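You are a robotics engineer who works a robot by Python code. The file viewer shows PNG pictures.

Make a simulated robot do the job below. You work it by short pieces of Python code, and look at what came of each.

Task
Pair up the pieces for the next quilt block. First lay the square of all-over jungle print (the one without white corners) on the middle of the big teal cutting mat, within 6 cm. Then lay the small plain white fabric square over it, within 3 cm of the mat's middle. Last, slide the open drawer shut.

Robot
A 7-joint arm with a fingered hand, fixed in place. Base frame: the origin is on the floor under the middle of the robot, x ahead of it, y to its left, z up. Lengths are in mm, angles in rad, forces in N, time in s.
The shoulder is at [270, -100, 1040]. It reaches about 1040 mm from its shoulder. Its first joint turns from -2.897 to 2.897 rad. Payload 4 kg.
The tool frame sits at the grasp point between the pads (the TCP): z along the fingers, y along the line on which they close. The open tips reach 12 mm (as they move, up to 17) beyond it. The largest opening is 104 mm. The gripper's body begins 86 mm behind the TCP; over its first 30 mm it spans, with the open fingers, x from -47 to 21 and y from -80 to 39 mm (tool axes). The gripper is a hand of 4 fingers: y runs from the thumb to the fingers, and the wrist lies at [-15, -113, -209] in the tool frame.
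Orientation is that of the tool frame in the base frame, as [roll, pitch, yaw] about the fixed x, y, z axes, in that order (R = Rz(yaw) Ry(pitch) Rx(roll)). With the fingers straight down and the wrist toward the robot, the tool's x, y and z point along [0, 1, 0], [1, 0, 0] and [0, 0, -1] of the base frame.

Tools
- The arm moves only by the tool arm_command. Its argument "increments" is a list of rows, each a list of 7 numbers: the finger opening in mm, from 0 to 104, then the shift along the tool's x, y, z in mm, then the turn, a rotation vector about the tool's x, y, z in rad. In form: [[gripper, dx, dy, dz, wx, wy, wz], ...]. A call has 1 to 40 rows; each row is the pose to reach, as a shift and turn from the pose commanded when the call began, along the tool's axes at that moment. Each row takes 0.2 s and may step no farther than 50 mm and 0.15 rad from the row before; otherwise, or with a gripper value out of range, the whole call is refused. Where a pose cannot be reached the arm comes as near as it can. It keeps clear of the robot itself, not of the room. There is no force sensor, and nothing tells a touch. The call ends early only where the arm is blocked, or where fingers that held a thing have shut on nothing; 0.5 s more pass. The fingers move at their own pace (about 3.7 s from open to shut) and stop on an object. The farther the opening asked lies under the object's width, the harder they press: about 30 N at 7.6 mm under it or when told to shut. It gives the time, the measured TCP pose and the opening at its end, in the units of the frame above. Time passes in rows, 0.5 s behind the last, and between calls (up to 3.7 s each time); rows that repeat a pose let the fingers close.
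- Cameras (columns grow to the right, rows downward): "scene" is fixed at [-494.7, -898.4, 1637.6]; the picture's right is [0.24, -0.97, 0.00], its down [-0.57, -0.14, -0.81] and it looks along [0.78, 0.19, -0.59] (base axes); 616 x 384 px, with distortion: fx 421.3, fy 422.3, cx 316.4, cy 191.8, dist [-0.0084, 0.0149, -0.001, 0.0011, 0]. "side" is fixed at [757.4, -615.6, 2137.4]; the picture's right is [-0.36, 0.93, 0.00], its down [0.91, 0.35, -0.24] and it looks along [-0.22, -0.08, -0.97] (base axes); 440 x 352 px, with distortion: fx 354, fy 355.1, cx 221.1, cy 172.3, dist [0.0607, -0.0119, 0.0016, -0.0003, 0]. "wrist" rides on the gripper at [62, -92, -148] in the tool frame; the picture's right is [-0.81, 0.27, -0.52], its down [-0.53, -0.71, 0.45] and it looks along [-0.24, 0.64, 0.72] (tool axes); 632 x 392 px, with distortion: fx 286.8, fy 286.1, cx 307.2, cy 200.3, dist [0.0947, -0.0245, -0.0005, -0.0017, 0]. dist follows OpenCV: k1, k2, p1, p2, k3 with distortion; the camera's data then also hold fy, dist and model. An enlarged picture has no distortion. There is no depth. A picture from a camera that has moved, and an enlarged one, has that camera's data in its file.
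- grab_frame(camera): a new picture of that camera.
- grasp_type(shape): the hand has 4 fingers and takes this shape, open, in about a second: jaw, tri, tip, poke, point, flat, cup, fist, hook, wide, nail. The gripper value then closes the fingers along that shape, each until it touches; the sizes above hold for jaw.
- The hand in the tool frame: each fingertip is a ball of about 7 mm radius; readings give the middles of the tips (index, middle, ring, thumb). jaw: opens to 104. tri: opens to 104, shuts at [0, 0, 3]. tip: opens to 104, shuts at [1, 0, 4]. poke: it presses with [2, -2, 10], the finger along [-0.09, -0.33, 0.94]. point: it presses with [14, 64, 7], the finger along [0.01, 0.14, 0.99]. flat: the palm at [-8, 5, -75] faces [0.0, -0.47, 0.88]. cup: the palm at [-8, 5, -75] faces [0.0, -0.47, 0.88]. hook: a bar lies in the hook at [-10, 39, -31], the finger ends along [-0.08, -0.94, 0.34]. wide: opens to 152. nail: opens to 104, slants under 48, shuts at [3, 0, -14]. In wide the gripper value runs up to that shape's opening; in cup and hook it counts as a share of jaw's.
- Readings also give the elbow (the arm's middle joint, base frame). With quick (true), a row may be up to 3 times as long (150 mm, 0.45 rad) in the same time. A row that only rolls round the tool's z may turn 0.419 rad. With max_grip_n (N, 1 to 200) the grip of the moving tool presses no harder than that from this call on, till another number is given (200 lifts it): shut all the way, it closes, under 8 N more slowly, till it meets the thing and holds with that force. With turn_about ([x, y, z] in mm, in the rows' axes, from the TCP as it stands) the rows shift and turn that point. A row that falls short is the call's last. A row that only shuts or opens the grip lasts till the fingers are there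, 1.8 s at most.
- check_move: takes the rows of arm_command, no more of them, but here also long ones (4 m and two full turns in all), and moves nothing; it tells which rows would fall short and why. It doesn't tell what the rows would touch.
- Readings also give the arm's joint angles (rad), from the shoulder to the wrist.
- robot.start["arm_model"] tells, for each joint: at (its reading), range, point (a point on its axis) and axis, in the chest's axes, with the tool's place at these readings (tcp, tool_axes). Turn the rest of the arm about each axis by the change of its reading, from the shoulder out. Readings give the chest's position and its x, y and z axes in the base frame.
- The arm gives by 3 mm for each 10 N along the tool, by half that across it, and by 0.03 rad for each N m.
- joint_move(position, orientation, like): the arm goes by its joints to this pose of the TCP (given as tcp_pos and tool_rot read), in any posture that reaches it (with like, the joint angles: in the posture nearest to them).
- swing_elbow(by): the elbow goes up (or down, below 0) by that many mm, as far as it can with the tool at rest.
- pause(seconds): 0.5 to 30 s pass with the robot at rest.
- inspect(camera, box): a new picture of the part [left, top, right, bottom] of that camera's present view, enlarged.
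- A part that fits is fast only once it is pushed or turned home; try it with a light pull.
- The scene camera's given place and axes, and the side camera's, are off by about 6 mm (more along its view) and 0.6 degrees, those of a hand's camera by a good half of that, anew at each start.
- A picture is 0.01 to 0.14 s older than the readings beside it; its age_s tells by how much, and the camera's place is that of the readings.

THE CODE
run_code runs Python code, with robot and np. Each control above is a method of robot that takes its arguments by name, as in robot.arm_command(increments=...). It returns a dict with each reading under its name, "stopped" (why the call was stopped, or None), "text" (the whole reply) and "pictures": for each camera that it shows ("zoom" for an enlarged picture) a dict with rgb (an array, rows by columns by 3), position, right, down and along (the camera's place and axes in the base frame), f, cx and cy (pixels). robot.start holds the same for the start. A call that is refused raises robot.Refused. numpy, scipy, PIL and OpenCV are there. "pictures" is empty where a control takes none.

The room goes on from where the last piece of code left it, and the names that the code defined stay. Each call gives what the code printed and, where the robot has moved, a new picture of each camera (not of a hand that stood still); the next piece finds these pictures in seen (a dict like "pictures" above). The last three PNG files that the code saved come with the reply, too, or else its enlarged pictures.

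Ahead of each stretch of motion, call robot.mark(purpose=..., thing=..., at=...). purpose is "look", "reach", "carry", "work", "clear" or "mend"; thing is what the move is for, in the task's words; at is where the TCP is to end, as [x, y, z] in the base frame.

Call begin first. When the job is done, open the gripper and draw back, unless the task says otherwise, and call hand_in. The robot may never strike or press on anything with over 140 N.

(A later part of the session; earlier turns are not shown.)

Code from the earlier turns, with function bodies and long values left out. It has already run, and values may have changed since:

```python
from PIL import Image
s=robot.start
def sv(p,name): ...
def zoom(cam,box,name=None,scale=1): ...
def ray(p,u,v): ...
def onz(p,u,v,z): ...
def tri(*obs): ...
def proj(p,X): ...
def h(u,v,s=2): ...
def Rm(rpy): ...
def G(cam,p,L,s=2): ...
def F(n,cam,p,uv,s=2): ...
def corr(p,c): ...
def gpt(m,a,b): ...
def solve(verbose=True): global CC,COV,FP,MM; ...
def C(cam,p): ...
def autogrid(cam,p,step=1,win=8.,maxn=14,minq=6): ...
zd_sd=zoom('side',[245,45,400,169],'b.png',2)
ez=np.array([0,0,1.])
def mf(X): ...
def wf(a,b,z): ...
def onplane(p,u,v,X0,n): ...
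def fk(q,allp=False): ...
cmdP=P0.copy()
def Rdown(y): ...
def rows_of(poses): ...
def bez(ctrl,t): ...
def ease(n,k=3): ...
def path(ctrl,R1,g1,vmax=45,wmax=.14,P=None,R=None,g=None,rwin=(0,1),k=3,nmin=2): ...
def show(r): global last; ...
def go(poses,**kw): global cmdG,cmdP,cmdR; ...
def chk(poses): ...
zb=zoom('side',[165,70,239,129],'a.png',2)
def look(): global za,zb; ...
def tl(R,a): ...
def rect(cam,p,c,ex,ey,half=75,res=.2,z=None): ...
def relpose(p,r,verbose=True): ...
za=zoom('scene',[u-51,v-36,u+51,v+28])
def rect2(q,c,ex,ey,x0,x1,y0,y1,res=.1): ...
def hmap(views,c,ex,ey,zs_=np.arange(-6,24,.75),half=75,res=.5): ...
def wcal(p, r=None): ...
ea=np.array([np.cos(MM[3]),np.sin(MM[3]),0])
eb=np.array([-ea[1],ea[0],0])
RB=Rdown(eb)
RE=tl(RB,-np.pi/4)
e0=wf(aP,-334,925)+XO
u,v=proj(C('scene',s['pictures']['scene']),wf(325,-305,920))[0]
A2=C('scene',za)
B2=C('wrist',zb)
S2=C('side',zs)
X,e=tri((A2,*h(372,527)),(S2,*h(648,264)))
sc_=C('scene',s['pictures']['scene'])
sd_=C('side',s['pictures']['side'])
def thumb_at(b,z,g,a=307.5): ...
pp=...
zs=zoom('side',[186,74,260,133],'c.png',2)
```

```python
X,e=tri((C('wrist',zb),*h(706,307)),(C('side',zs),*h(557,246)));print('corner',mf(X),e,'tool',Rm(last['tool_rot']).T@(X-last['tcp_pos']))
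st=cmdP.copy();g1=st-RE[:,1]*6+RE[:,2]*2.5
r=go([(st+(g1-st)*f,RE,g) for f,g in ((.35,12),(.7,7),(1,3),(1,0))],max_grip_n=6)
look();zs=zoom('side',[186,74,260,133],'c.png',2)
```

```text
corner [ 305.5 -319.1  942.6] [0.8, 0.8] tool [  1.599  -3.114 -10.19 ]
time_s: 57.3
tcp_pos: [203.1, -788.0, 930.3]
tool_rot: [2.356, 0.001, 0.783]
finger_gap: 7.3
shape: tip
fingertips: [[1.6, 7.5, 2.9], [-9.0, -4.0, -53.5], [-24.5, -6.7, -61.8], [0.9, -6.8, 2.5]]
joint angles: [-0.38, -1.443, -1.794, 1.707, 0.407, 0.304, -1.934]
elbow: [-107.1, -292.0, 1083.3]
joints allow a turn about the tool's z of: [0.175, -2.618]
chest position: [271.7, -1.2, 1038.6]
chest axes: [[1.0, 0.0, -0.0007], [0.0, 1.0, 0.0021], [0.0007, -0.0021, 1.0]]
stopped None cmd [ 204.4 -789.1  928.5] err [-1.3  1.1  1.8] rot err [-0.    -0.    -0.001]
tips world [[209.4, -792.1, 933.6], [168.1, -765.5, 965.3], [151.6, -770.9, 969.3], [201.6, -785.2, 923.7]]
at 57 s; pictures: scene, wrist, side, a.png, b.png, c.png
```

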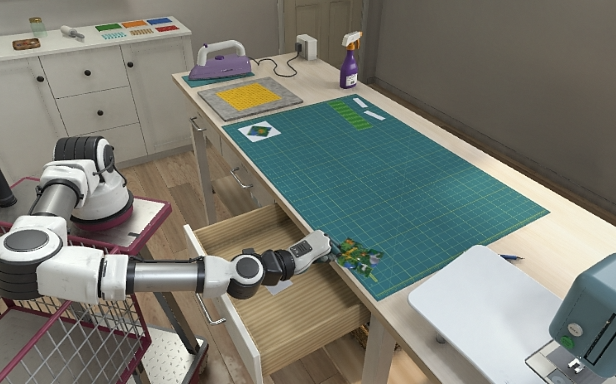

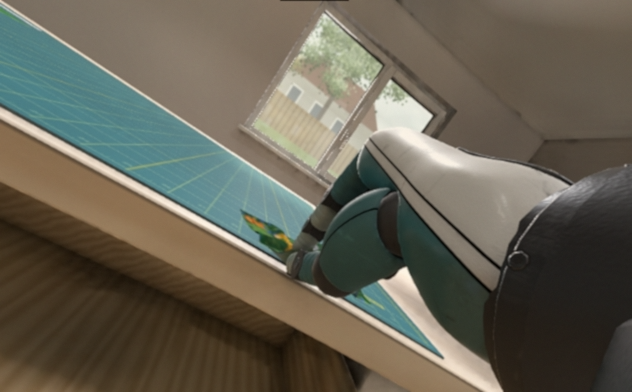

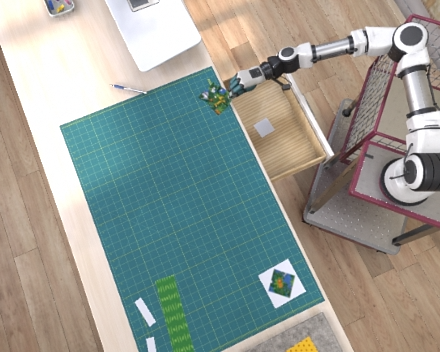

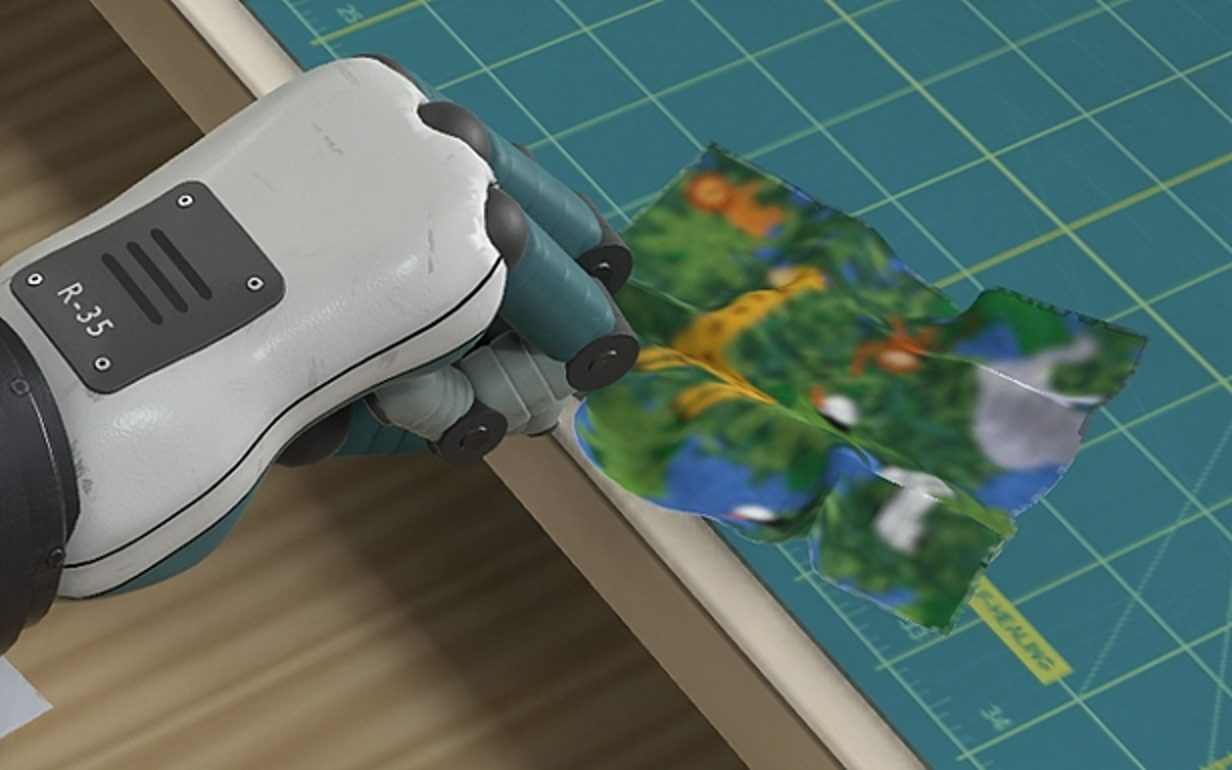

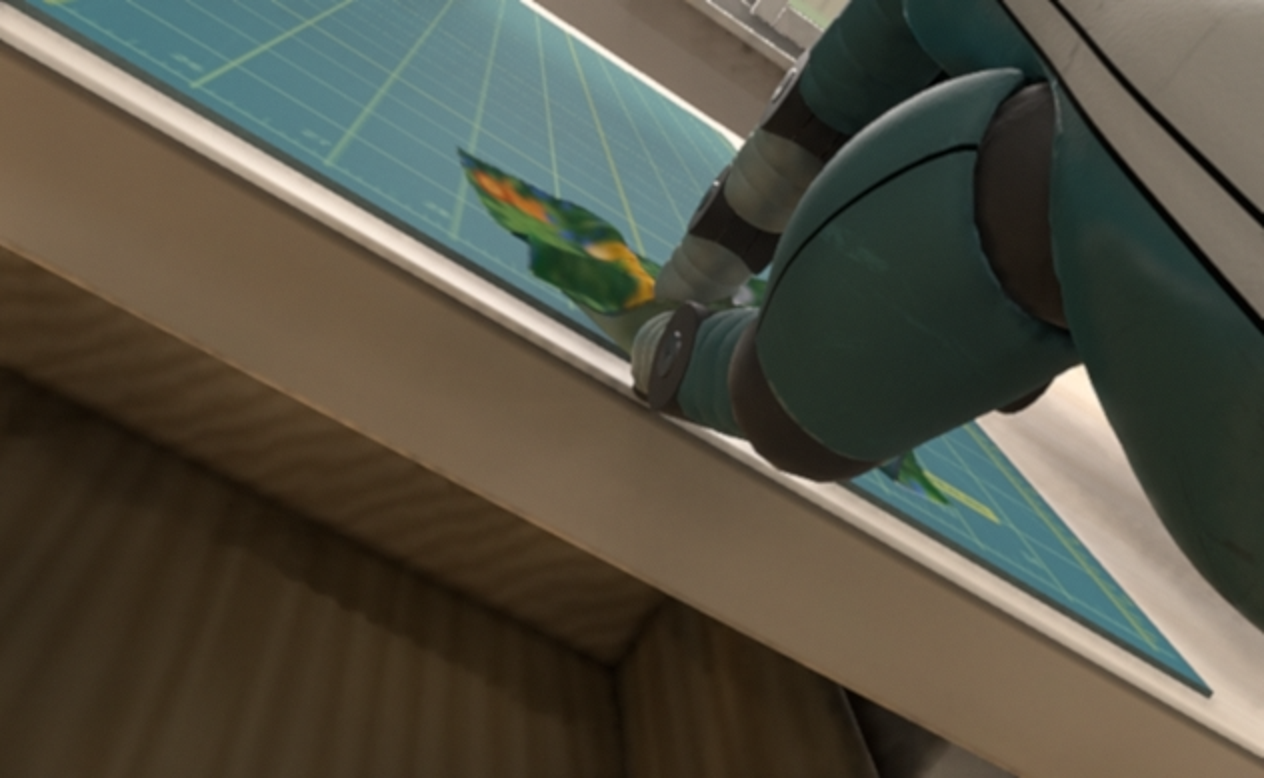

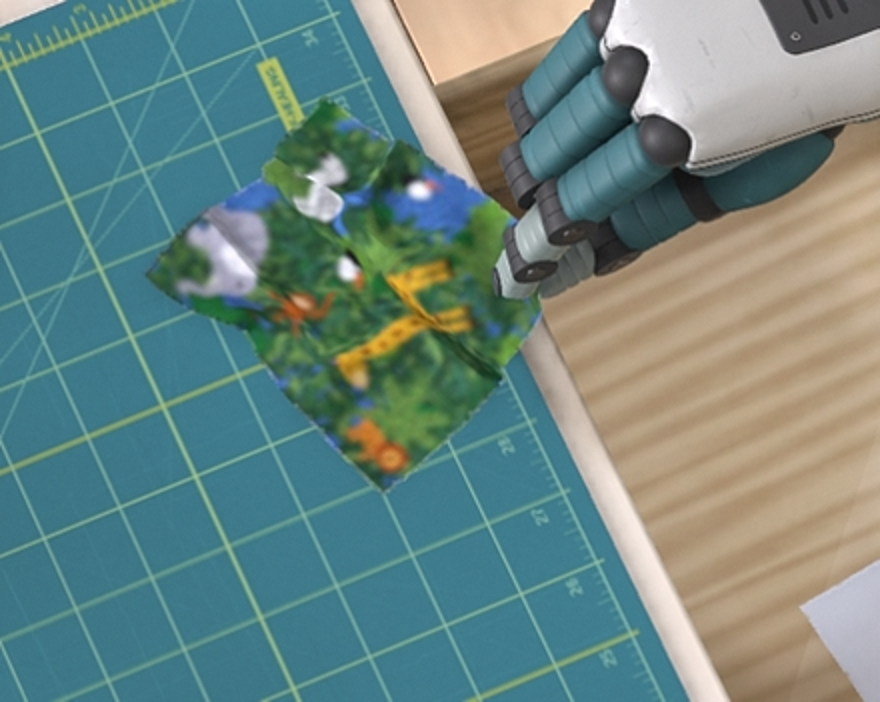

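```python
zc=zoom('wrist',[250,220,355,290],'c.png',2)
robot.mark(purpose='mend',thing='square of all-over jungle print',at=[float(x) for x in g1-eb*110])
r=go([(g1-eb*d,RE,0) for d in (2,6,11,17,23,28)])
za=zoom('scene',[u-51,v-36,u+51,v+28]);zb=zoom('wrist',[190,170,400,330],'a.png',2);zs=zoom('side',[190,74,264,133],'b.png',2)
```

```text
time_s: 59.2
tcp_pos: [183.5, -767.3, 929.5]
tool_rot: [2.356, 0.001, 0.783]
finger_gap: 3.4
shape: tip
fingertips: [[1.3, 5.8, 3.0], [-8.9, -1.6, -58.1], [-24.8, -4.0, -65.9], [0.6, -7.0, 2.1]]
joint angles: [-0.321, -1.438, -1.798, 1.74, 0.393, 0.332, -1.93]
elbow: [-119.6, -272.0, 1088.1]
joints allow a turn about the tool's z of: [0.175, -2.618]
chest position: [271.6, -1.1, 1038.6]
chest axes: [[1.0, 0.0, -0.0007], [0.0, 1.0, 0.002], [0.0007, -0.002, 1.0]]
stopped None cmd [ 184.7 -769.2  928.5] err [-1.2  1.9  1. ] rot err [-0.    -0.    -0.001]
tips world [[188.8, -770.8, 931.5], [147.4, -743.6, 969.5], [131.1, -749.7, 973.3], [181.5, -764.4, 923.1]]
at 59 s; pictures: scene, wrist, side, c.png, a.png, b.png
```

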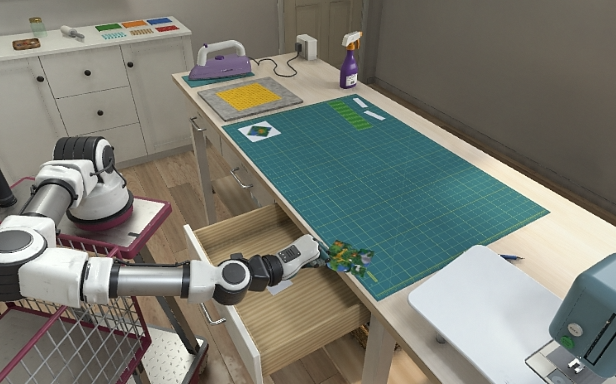

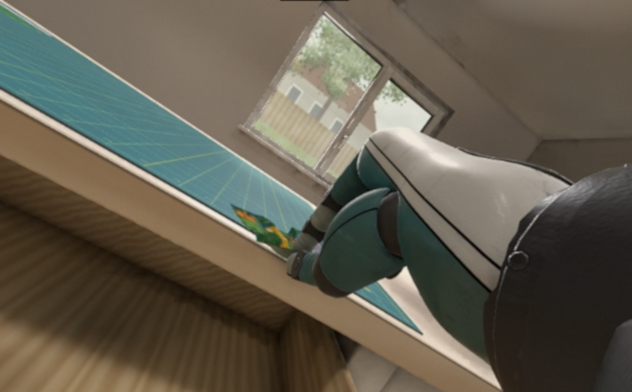

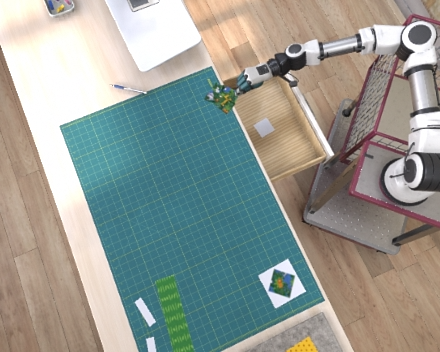

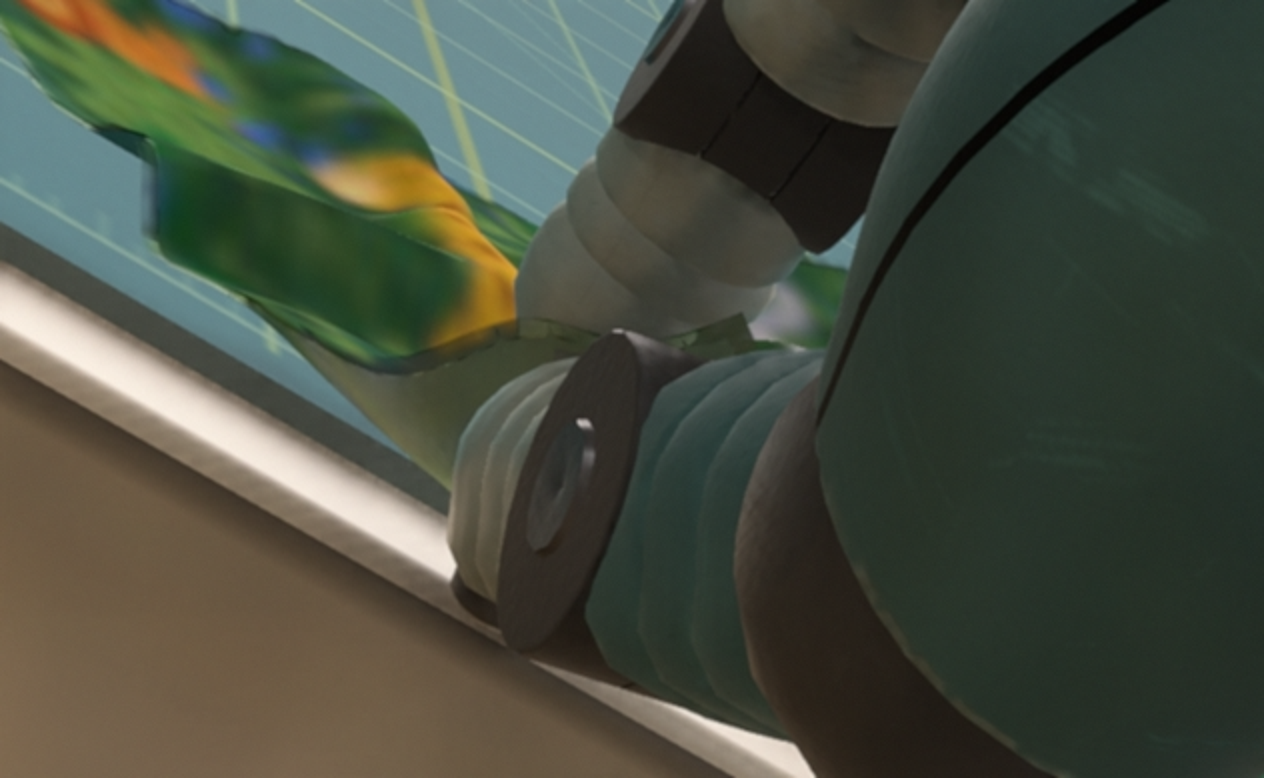

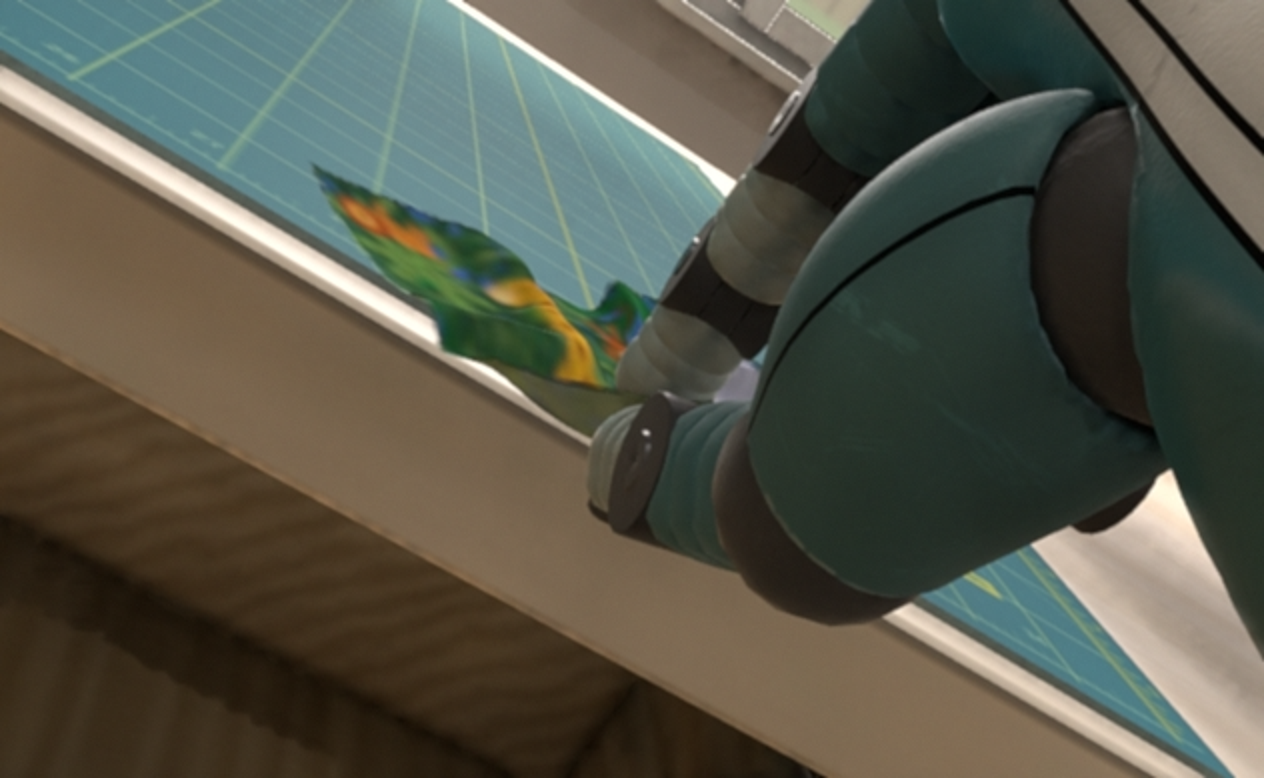

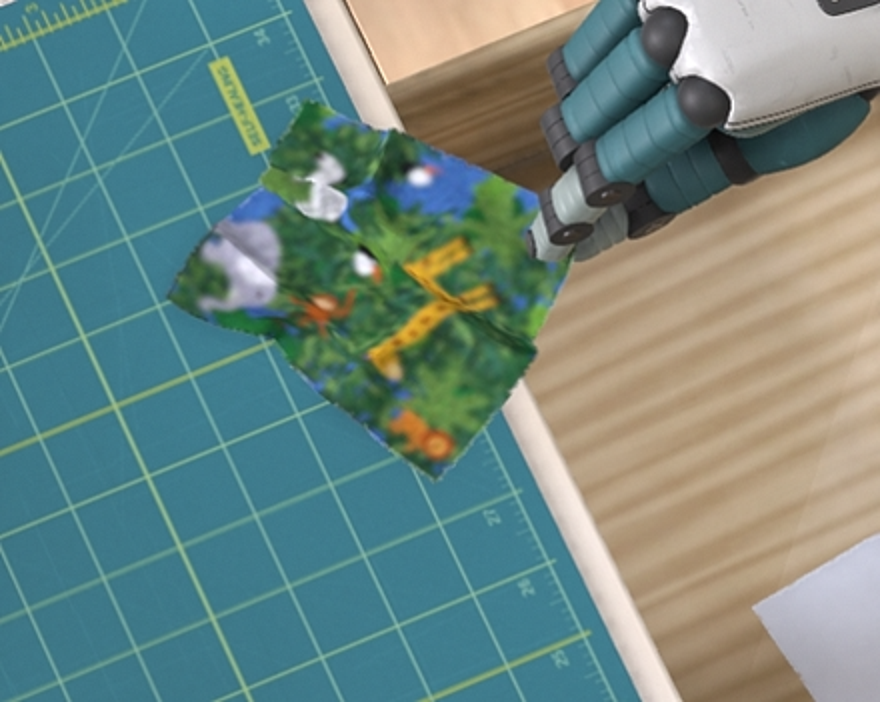

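```python
r=go([(g1-eb*d+ez*dz,RE,0) for d,dz in ((31,1),(37,4),(44,8),(51,13),(57,18),(60,21))])
u,v=proj(C('scene',s['pictures']['scene']),wf(325,-325,925))[0]
za=zoom('scene',[u-51,v-36,u+51,v+28],'c.png',2);zb=zoom('wrist',[190,170,400,330],'a.png',2);zs=zoom('side',[196,70,270,129],'b.png',2)
```

```text
time_s: 60.6
tcp_pos: [160.4, -743.5, 951.3]
tool_rot: [2.357, -0.001, 0.786]
finger_gap: 3.4
shape: tip
fingertips: [[1.3, 5.8, 3.0], [-8.9, -1.6, -58.1], [-24.8, -4.0, -65.9], [0.6, -7.0, 2.1]]
joint angles: [-0.25, -1.391, -1.785, 1.782, 0.394, 0.367, -1.901]
elbow: [-125.8, -241.8, 1106.4]
joints allow a turn about the tool's z of: [5.061, -2.618]
chest position: [270.5, -2.4, 1038.3]
chest axes: [[1.0, 0.0, -0.0007], [0.0, 1.0, 0.0018], [0.0007, -0.0018, 1.0]]
stopped None cmd [ 162.1 -746.5  949.5] err [-1.7  3.   1.8] rot err [ 0.001  0.003 -0.002]
tips world [[165.7, -747.0, 953.3], [124.2, -720.0, 991.3], [107.9, -726.2, 995.1], [158.4, -740.6, 944.9]]
at 63 s; pictures: scene, wrist, side, c.png, a.png, b.png
```

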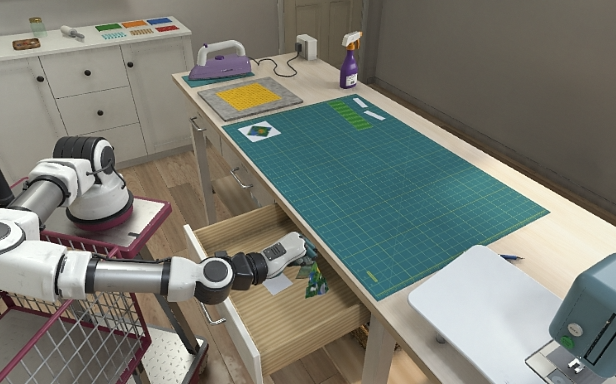

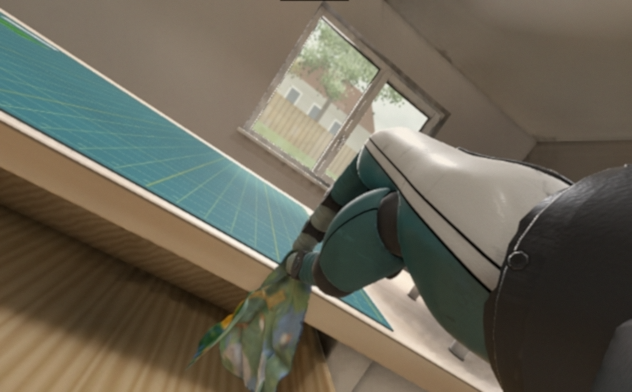

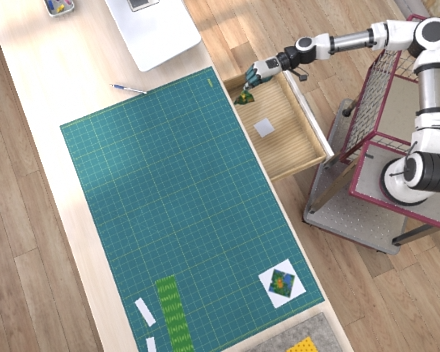

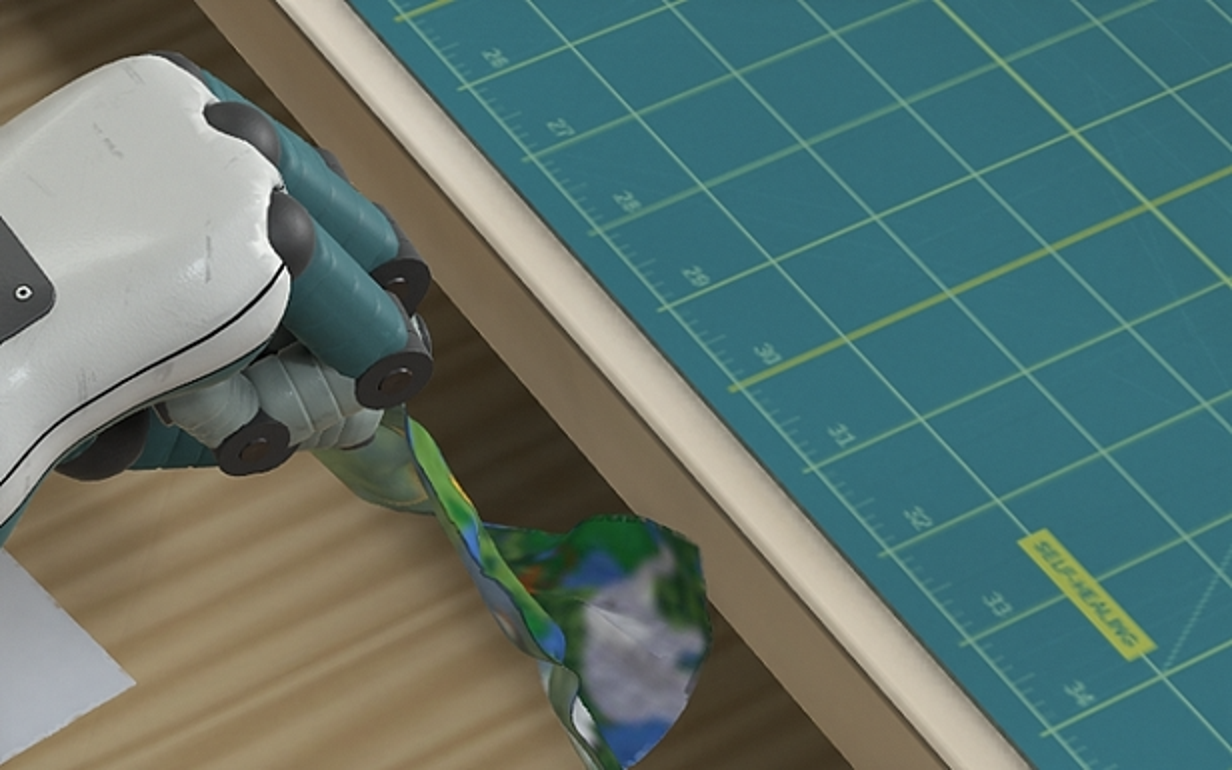

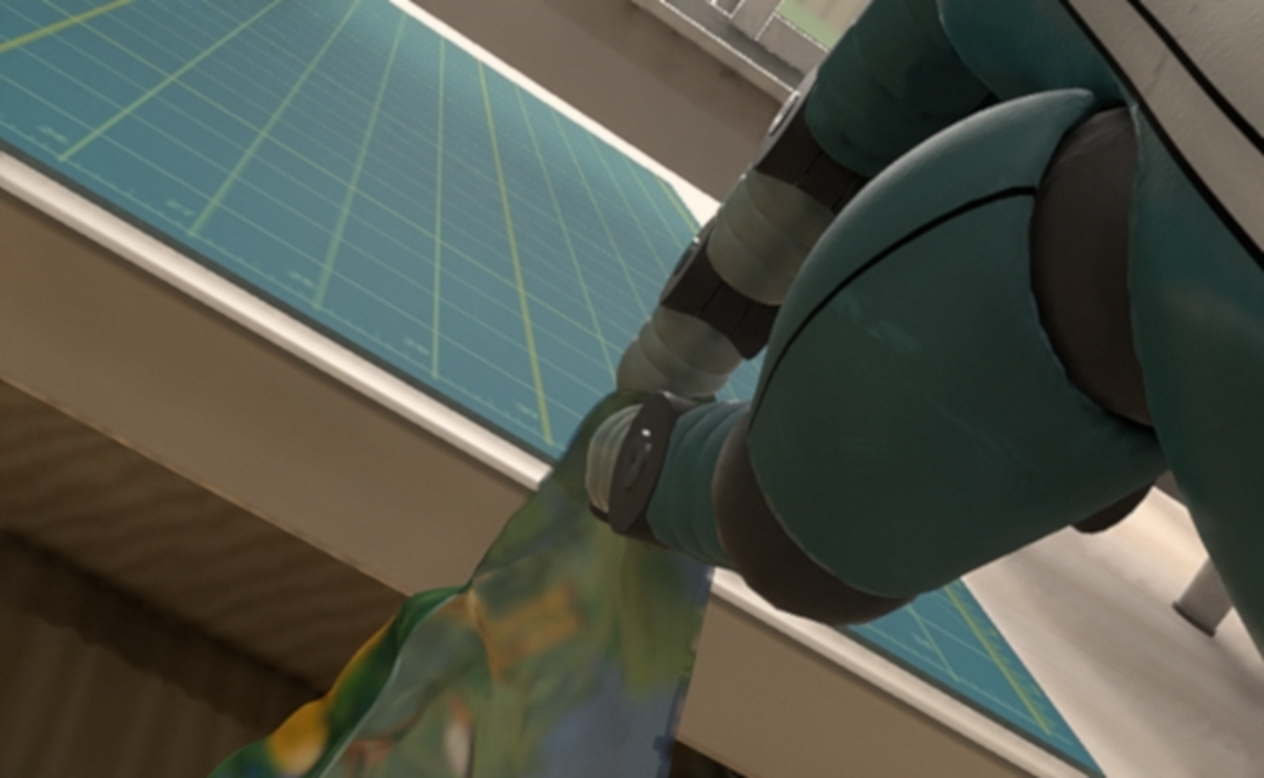

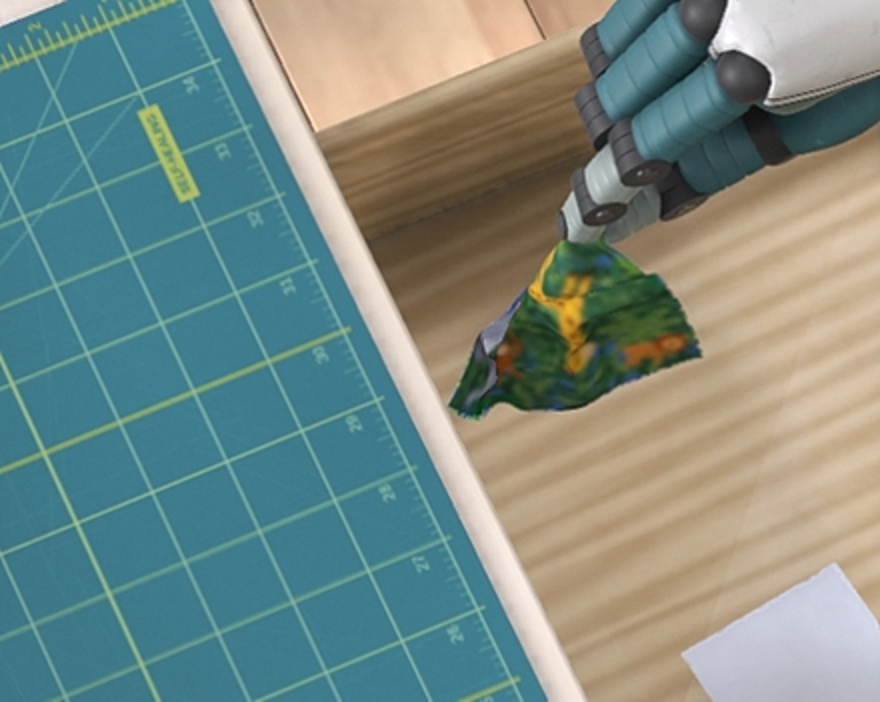

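```python
za=zoom('scene',[260,245,362,309],'a.png',2);zb=zoom('wrist',[160,255,360,392],'b.png',2)
im=Image.fromarray(np.clip(np.asarray(zb['rgb'])*1.7,0,255).astype(np.uint8));im.resize((im.width*2,im.height*2),Image.BICUBIC).save('b.png')
```

```text
at 63 s; pictures: a.png, b.png
```

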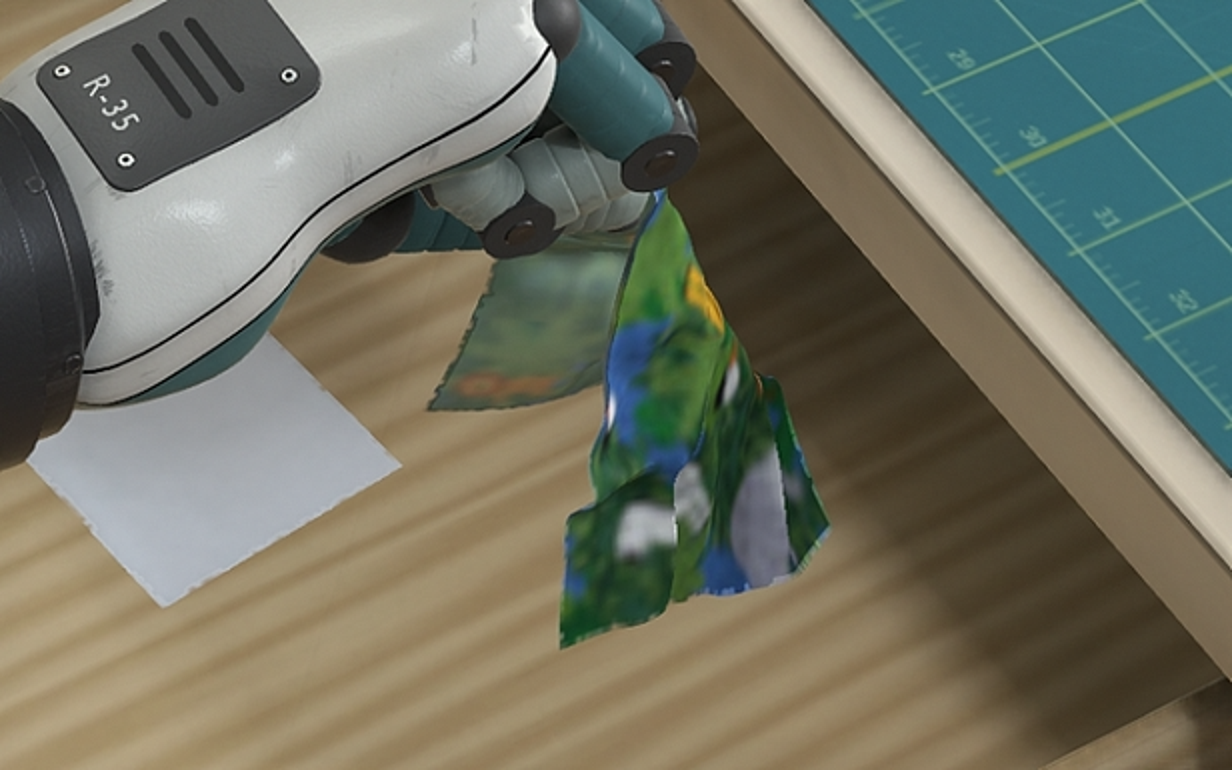

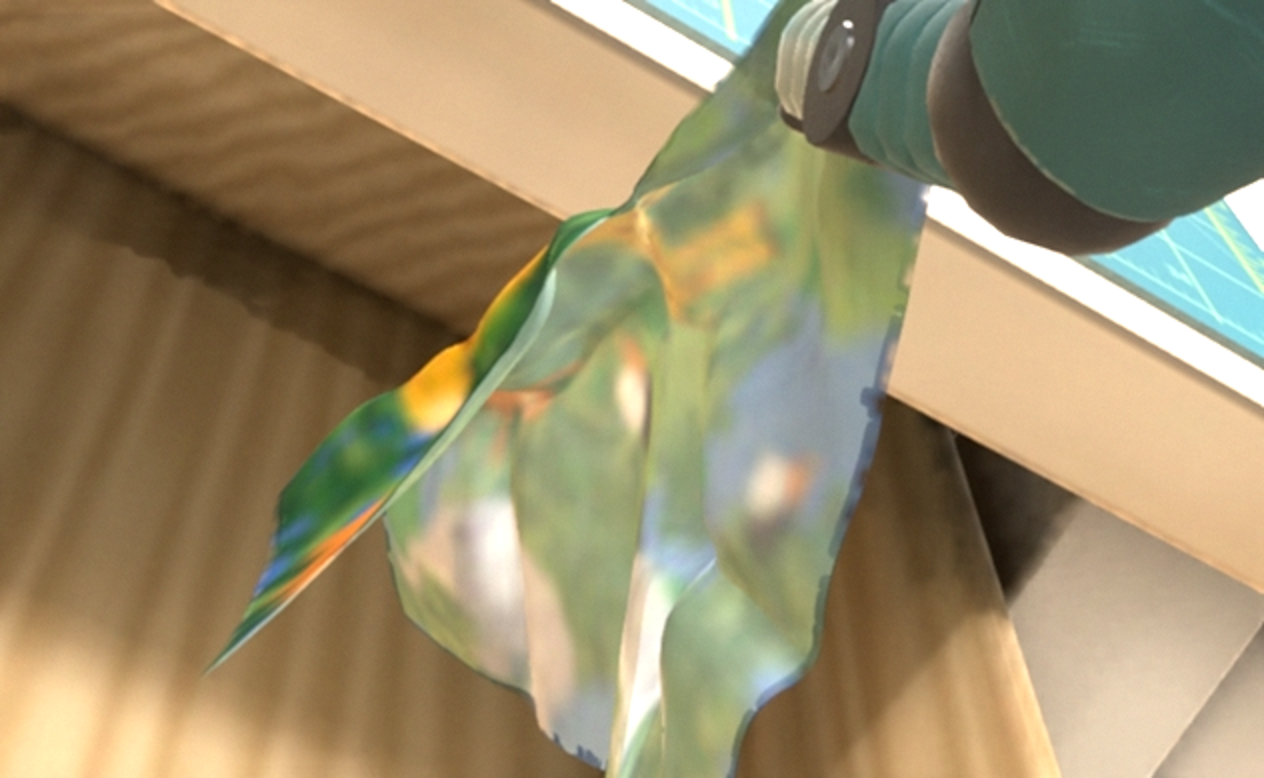

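```python
RL=tl(RB,-np.radians(35))
c1=wf(0,95,1075)
robot.mark(purpose='carry',thing='square of all-over jungle print',at=[float(x) for x in wf(0,-62,932)])
st=cmdP.copy()
pp=path([st+[0,0,190],st+[0,0,190]+eb*20,wf(100,-50,1110),c1],RL,0,vmax=32,k=5)
for P,R,g in pp[:10]: print(mf(P))
c=chk(pp)
if 'every row is in reach' in c['text']:
    r=go(pp)
    u,v=proj(sc_,c1-[0,0,65])[0];za=zoom('scene',[u-55,v-34,u+55,v+34],'a.png',2)
    u2,v2=proj(sd_,c1-[0,0,65])[0];zs=zoom('side',[u2-37,v2-30,u2+37,v2+29],'b.png',2)
```

```text
[ 307.8 -370.7  955.3]
[ 307.8 -370.6  966.8]
[ 307.7 -370.3  984.1]
[ 307.3 -369.2 1007.1]
[ 305.7 -365.7 1035.6]
[ 300.9 -356.6 1065.5]
[ 290.7 -339.2 1089.6]
[ 276.1 -315.3 1104.3]
[ 259.6 -289.4 1111.9]
[ 242.5 -263.  1115.6]
26 every row is in reach
fingertips at the last pose, as now bent (base frame): [[714.0, -862.0, 1078.0], [677.0, -840.0, 1123.0], [661.0, -847.0, 1129.0], [704.0, -855.0, 1071.0]]
time_s: 69.3
tcp_pos: [707.2, -858.2, 1076.2]
tool_rot: [2.528, 0.002, 0.784]
finger_gap: 3.4
shape: tip
fingertips: [[1.3, 5.8, 3.0], [-8.9, -1.6, -58.1], [-24.8, -4.0, -65.9], [0.6, -7.0, 2.1]]
joint angles: [-1.524, -0.927, -2.246, 1.285, 0.782, -0.073, -1.478]
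elbow: [285.7, -455.3, 1274.8]
joints allow a turn about the tool's z of: [1.92, -1.047]
chest position: [271.4, -3.2, 1039.0]
chest axes: [[1.0, 0.0001, -0.0015], [-0.0001, 1.0, 0.0026], [0.0015, -0.0026, 1.0]]
stopped None cmd [ 708.7 -859.8 1075. ] err [-1.5  1.6  1.2] rot err [-0.003 -0.001 -0.003]
tips world [[712.7, -861.9, 1077.1], [676.4, -839.8, 1122.8], [660.6, -846.5, 1127.8], [704.4, -854.6, 1070.5]]
at 70 s; pictures: scene, wrist, side, a.png, b.png
```

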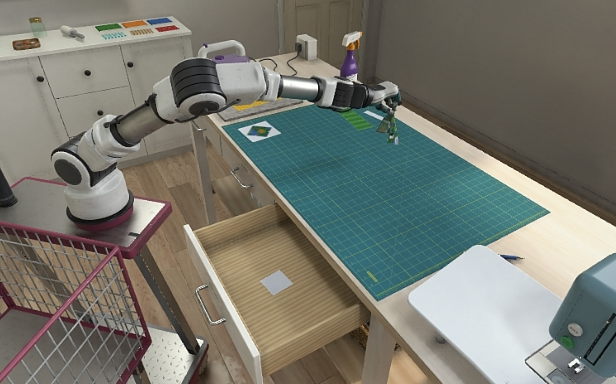

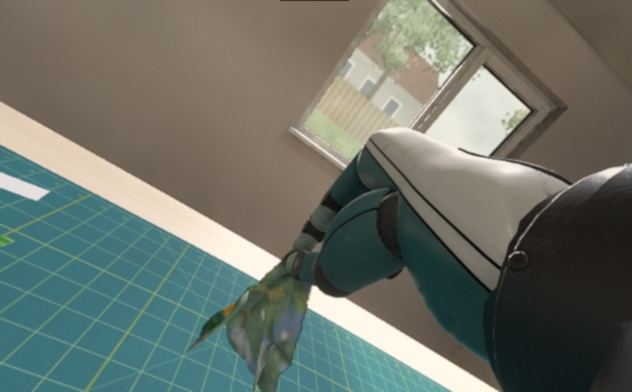

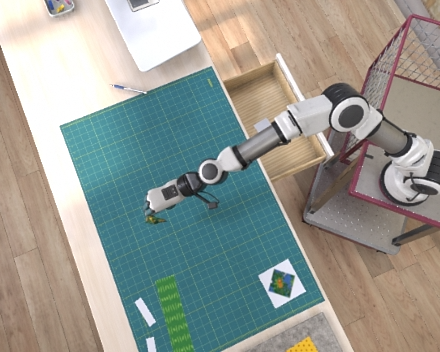

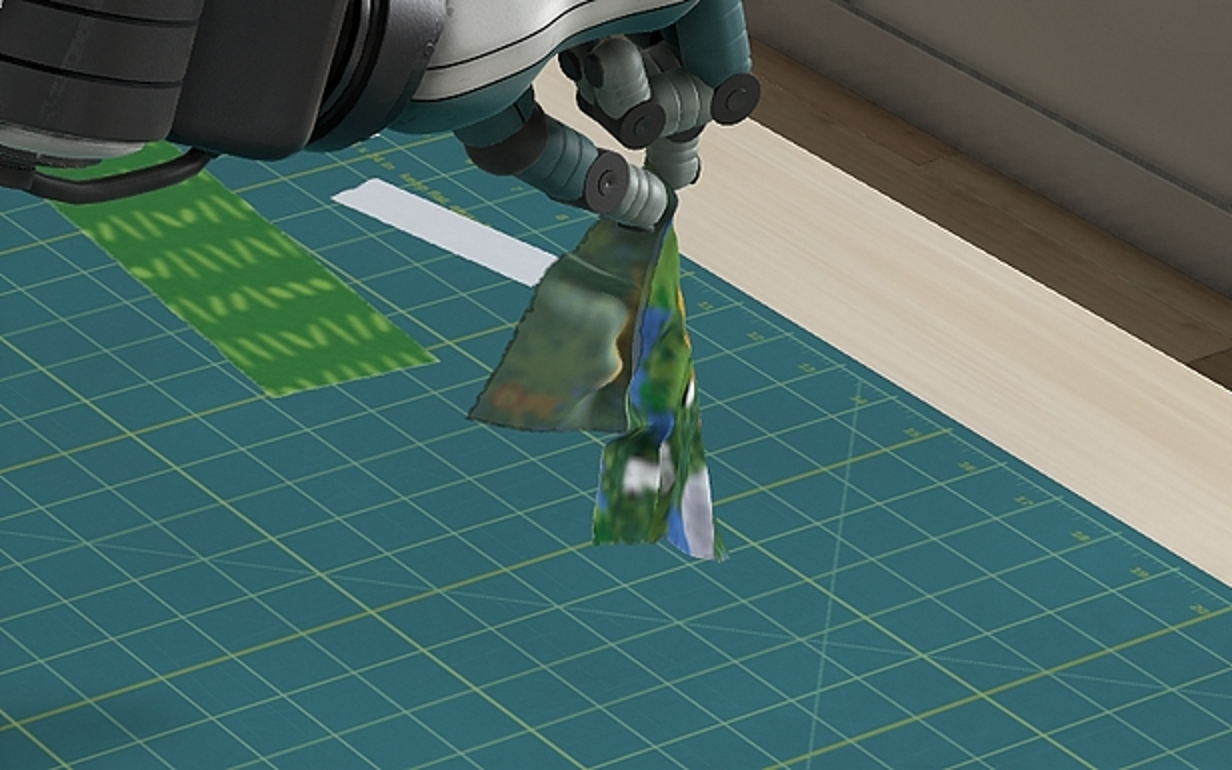

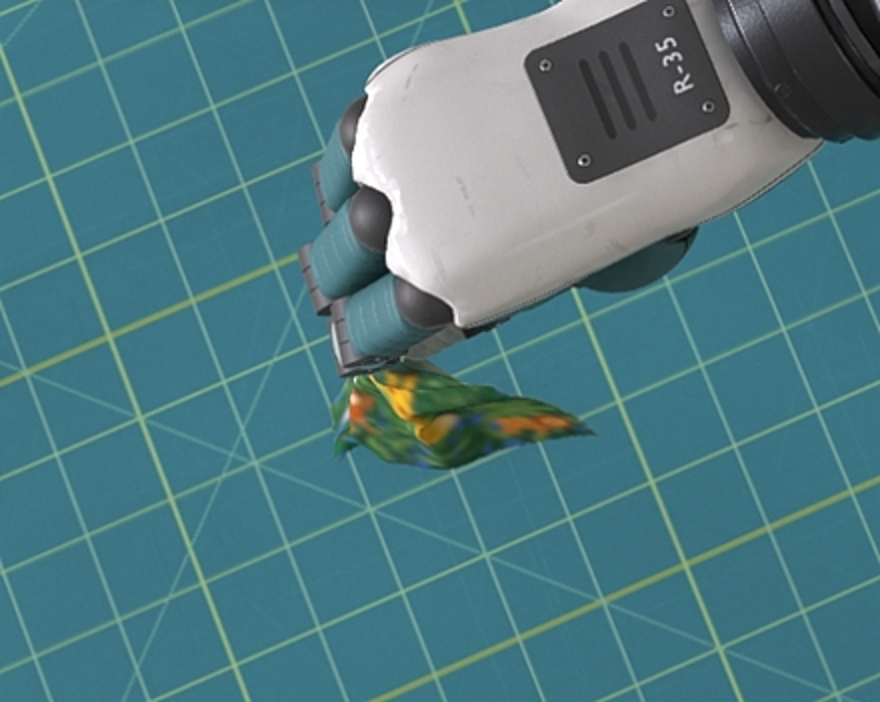

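```python
za=zoom('scene',[u-55,v-34,u+55,v+34],'a.png',2);zs=zoom('side',[u2-37,v2-30,u2+37,v2+29],'b.png',2);zb=zoom('wrist',[150,250,379,392],'c.png',2)
A2=C('scene',za);S2=C('side',zs)
for n,a,b in [('lion',(467,418),(598,434)),('eleph',(724,558),(340,458))]:
    X,e=tri((A2,*h(*a)),(S2,*h(*b)));print(n,mf(X),e)
for z_ in (970,980,990,1000): 
    X=onz(A2,*h(592,545),z_);print(mf(X),np.linalg.norm(X-last['tcp_pos']))
```

```text
lion [-31.7  65.  995.5] [0.1, 0.1]
eleph [  0.2 139.6 944.2] [1.7, 1.7]
[  9.5  81.  970. ] 107.26910853460492
[ 22.7  68.9 980. ] 101.6867604308102
[ 35.8  56.8 990. ] 100.0827831178615
[  49.    44.6 1000. ] 102.64385190999332
at 70 s; pictures: a.png, b.png, c.png
```

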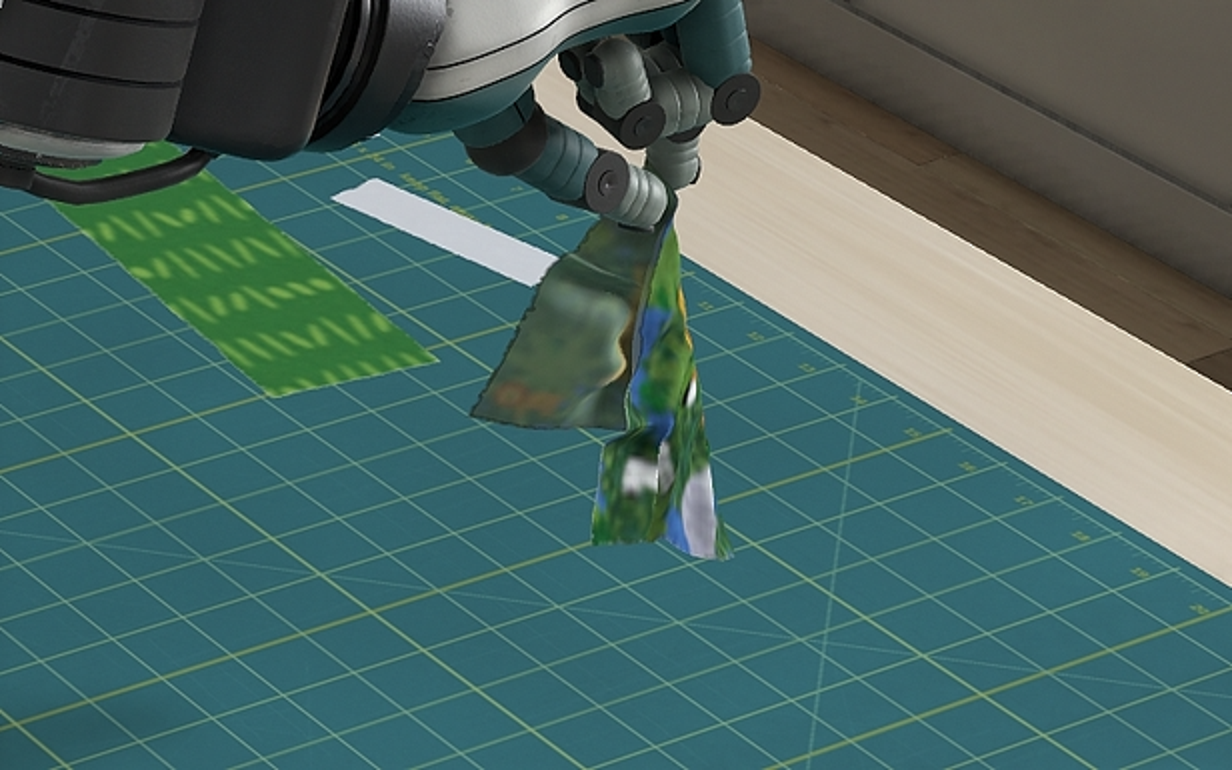

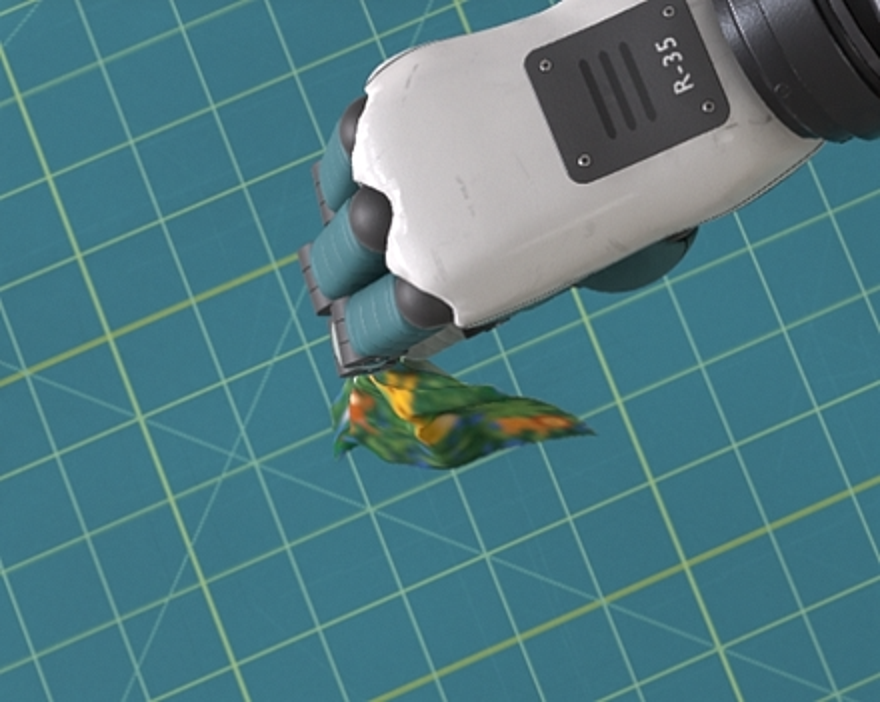

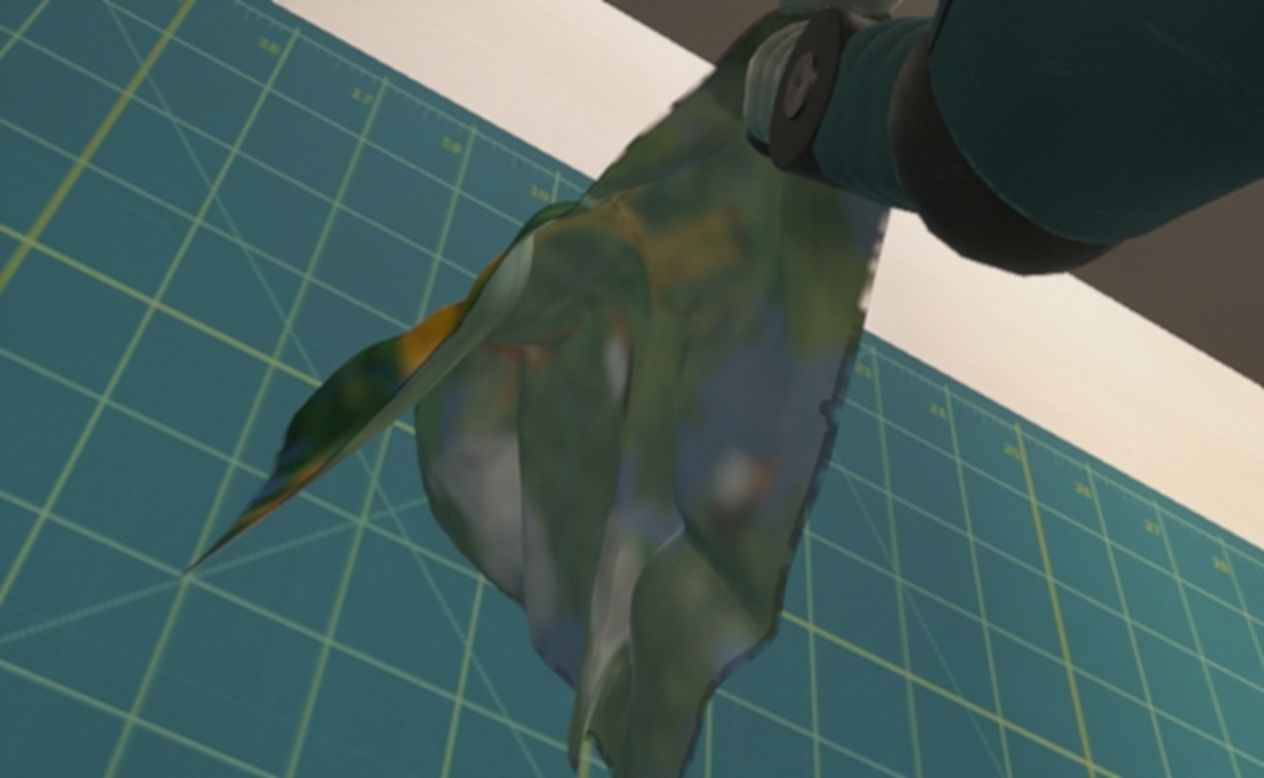

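```python
pp=path([wf(0,85,1040),wf(0,50,1015),wf(0,10,992)],RL,0,vmax=16,k=2)
r=go(pp)
u,v=proj(sc_,wf(0,40,940))[0];u2,v2=proj(sd_,wf(0,40,940))[0]
def look3():
    global za,zb,zs
    za=zoom('scene',[u-51,v-32,u+51,v+32],'a.png',2);zs=zoom('side',[u2-37,v2-30,u2+37,v2+29],'b.png',2);zb=zoom('wrist',[150,170,420,380],'c.png',2)
look3()
```

```text
time_s: 72.3
tcp_pos: [648.1, -796.4, 994.0]
tool_rot: [2.527, 0.002, 0.786]
finger_gap: 3.4
shape: tip
fingertips: [[1.3, 5.8, 3.0], [-8.9, -1.6, -58.1], [-24.8, -4.0, -65.9], [0.6, -7.0, 2.1]]
joint angles: [-1.201, -1.15, -1.866, 1.67, 0.469, -0.374, -1.513]
elbow: [164.3, -479.4, 1202.1]
joints allow a turn about the tool's z of: [6.283, -2.793]
chest position: [271.2, -3.2, 1039.1]
chest axes: [[1.0, 0.0, -0.0013], [0.0, 1.0, 0.0025], [0.0013, -0.0025, 1.0]]
stopped None cmd [ 648.8 -799.5  992. ] err [-0.7  3.1  2. ] rot err [-0.004  0.    -0.004]
tips world [[653.6, -800.1, 994.9], [617.2, -778.0, 1040.6], [601.4, -784.7, 1045.6], [645.3, -792.8, 988.2]]
at 75 s; pictures: scene, wrist, side, a.png, b.png, c.png
```

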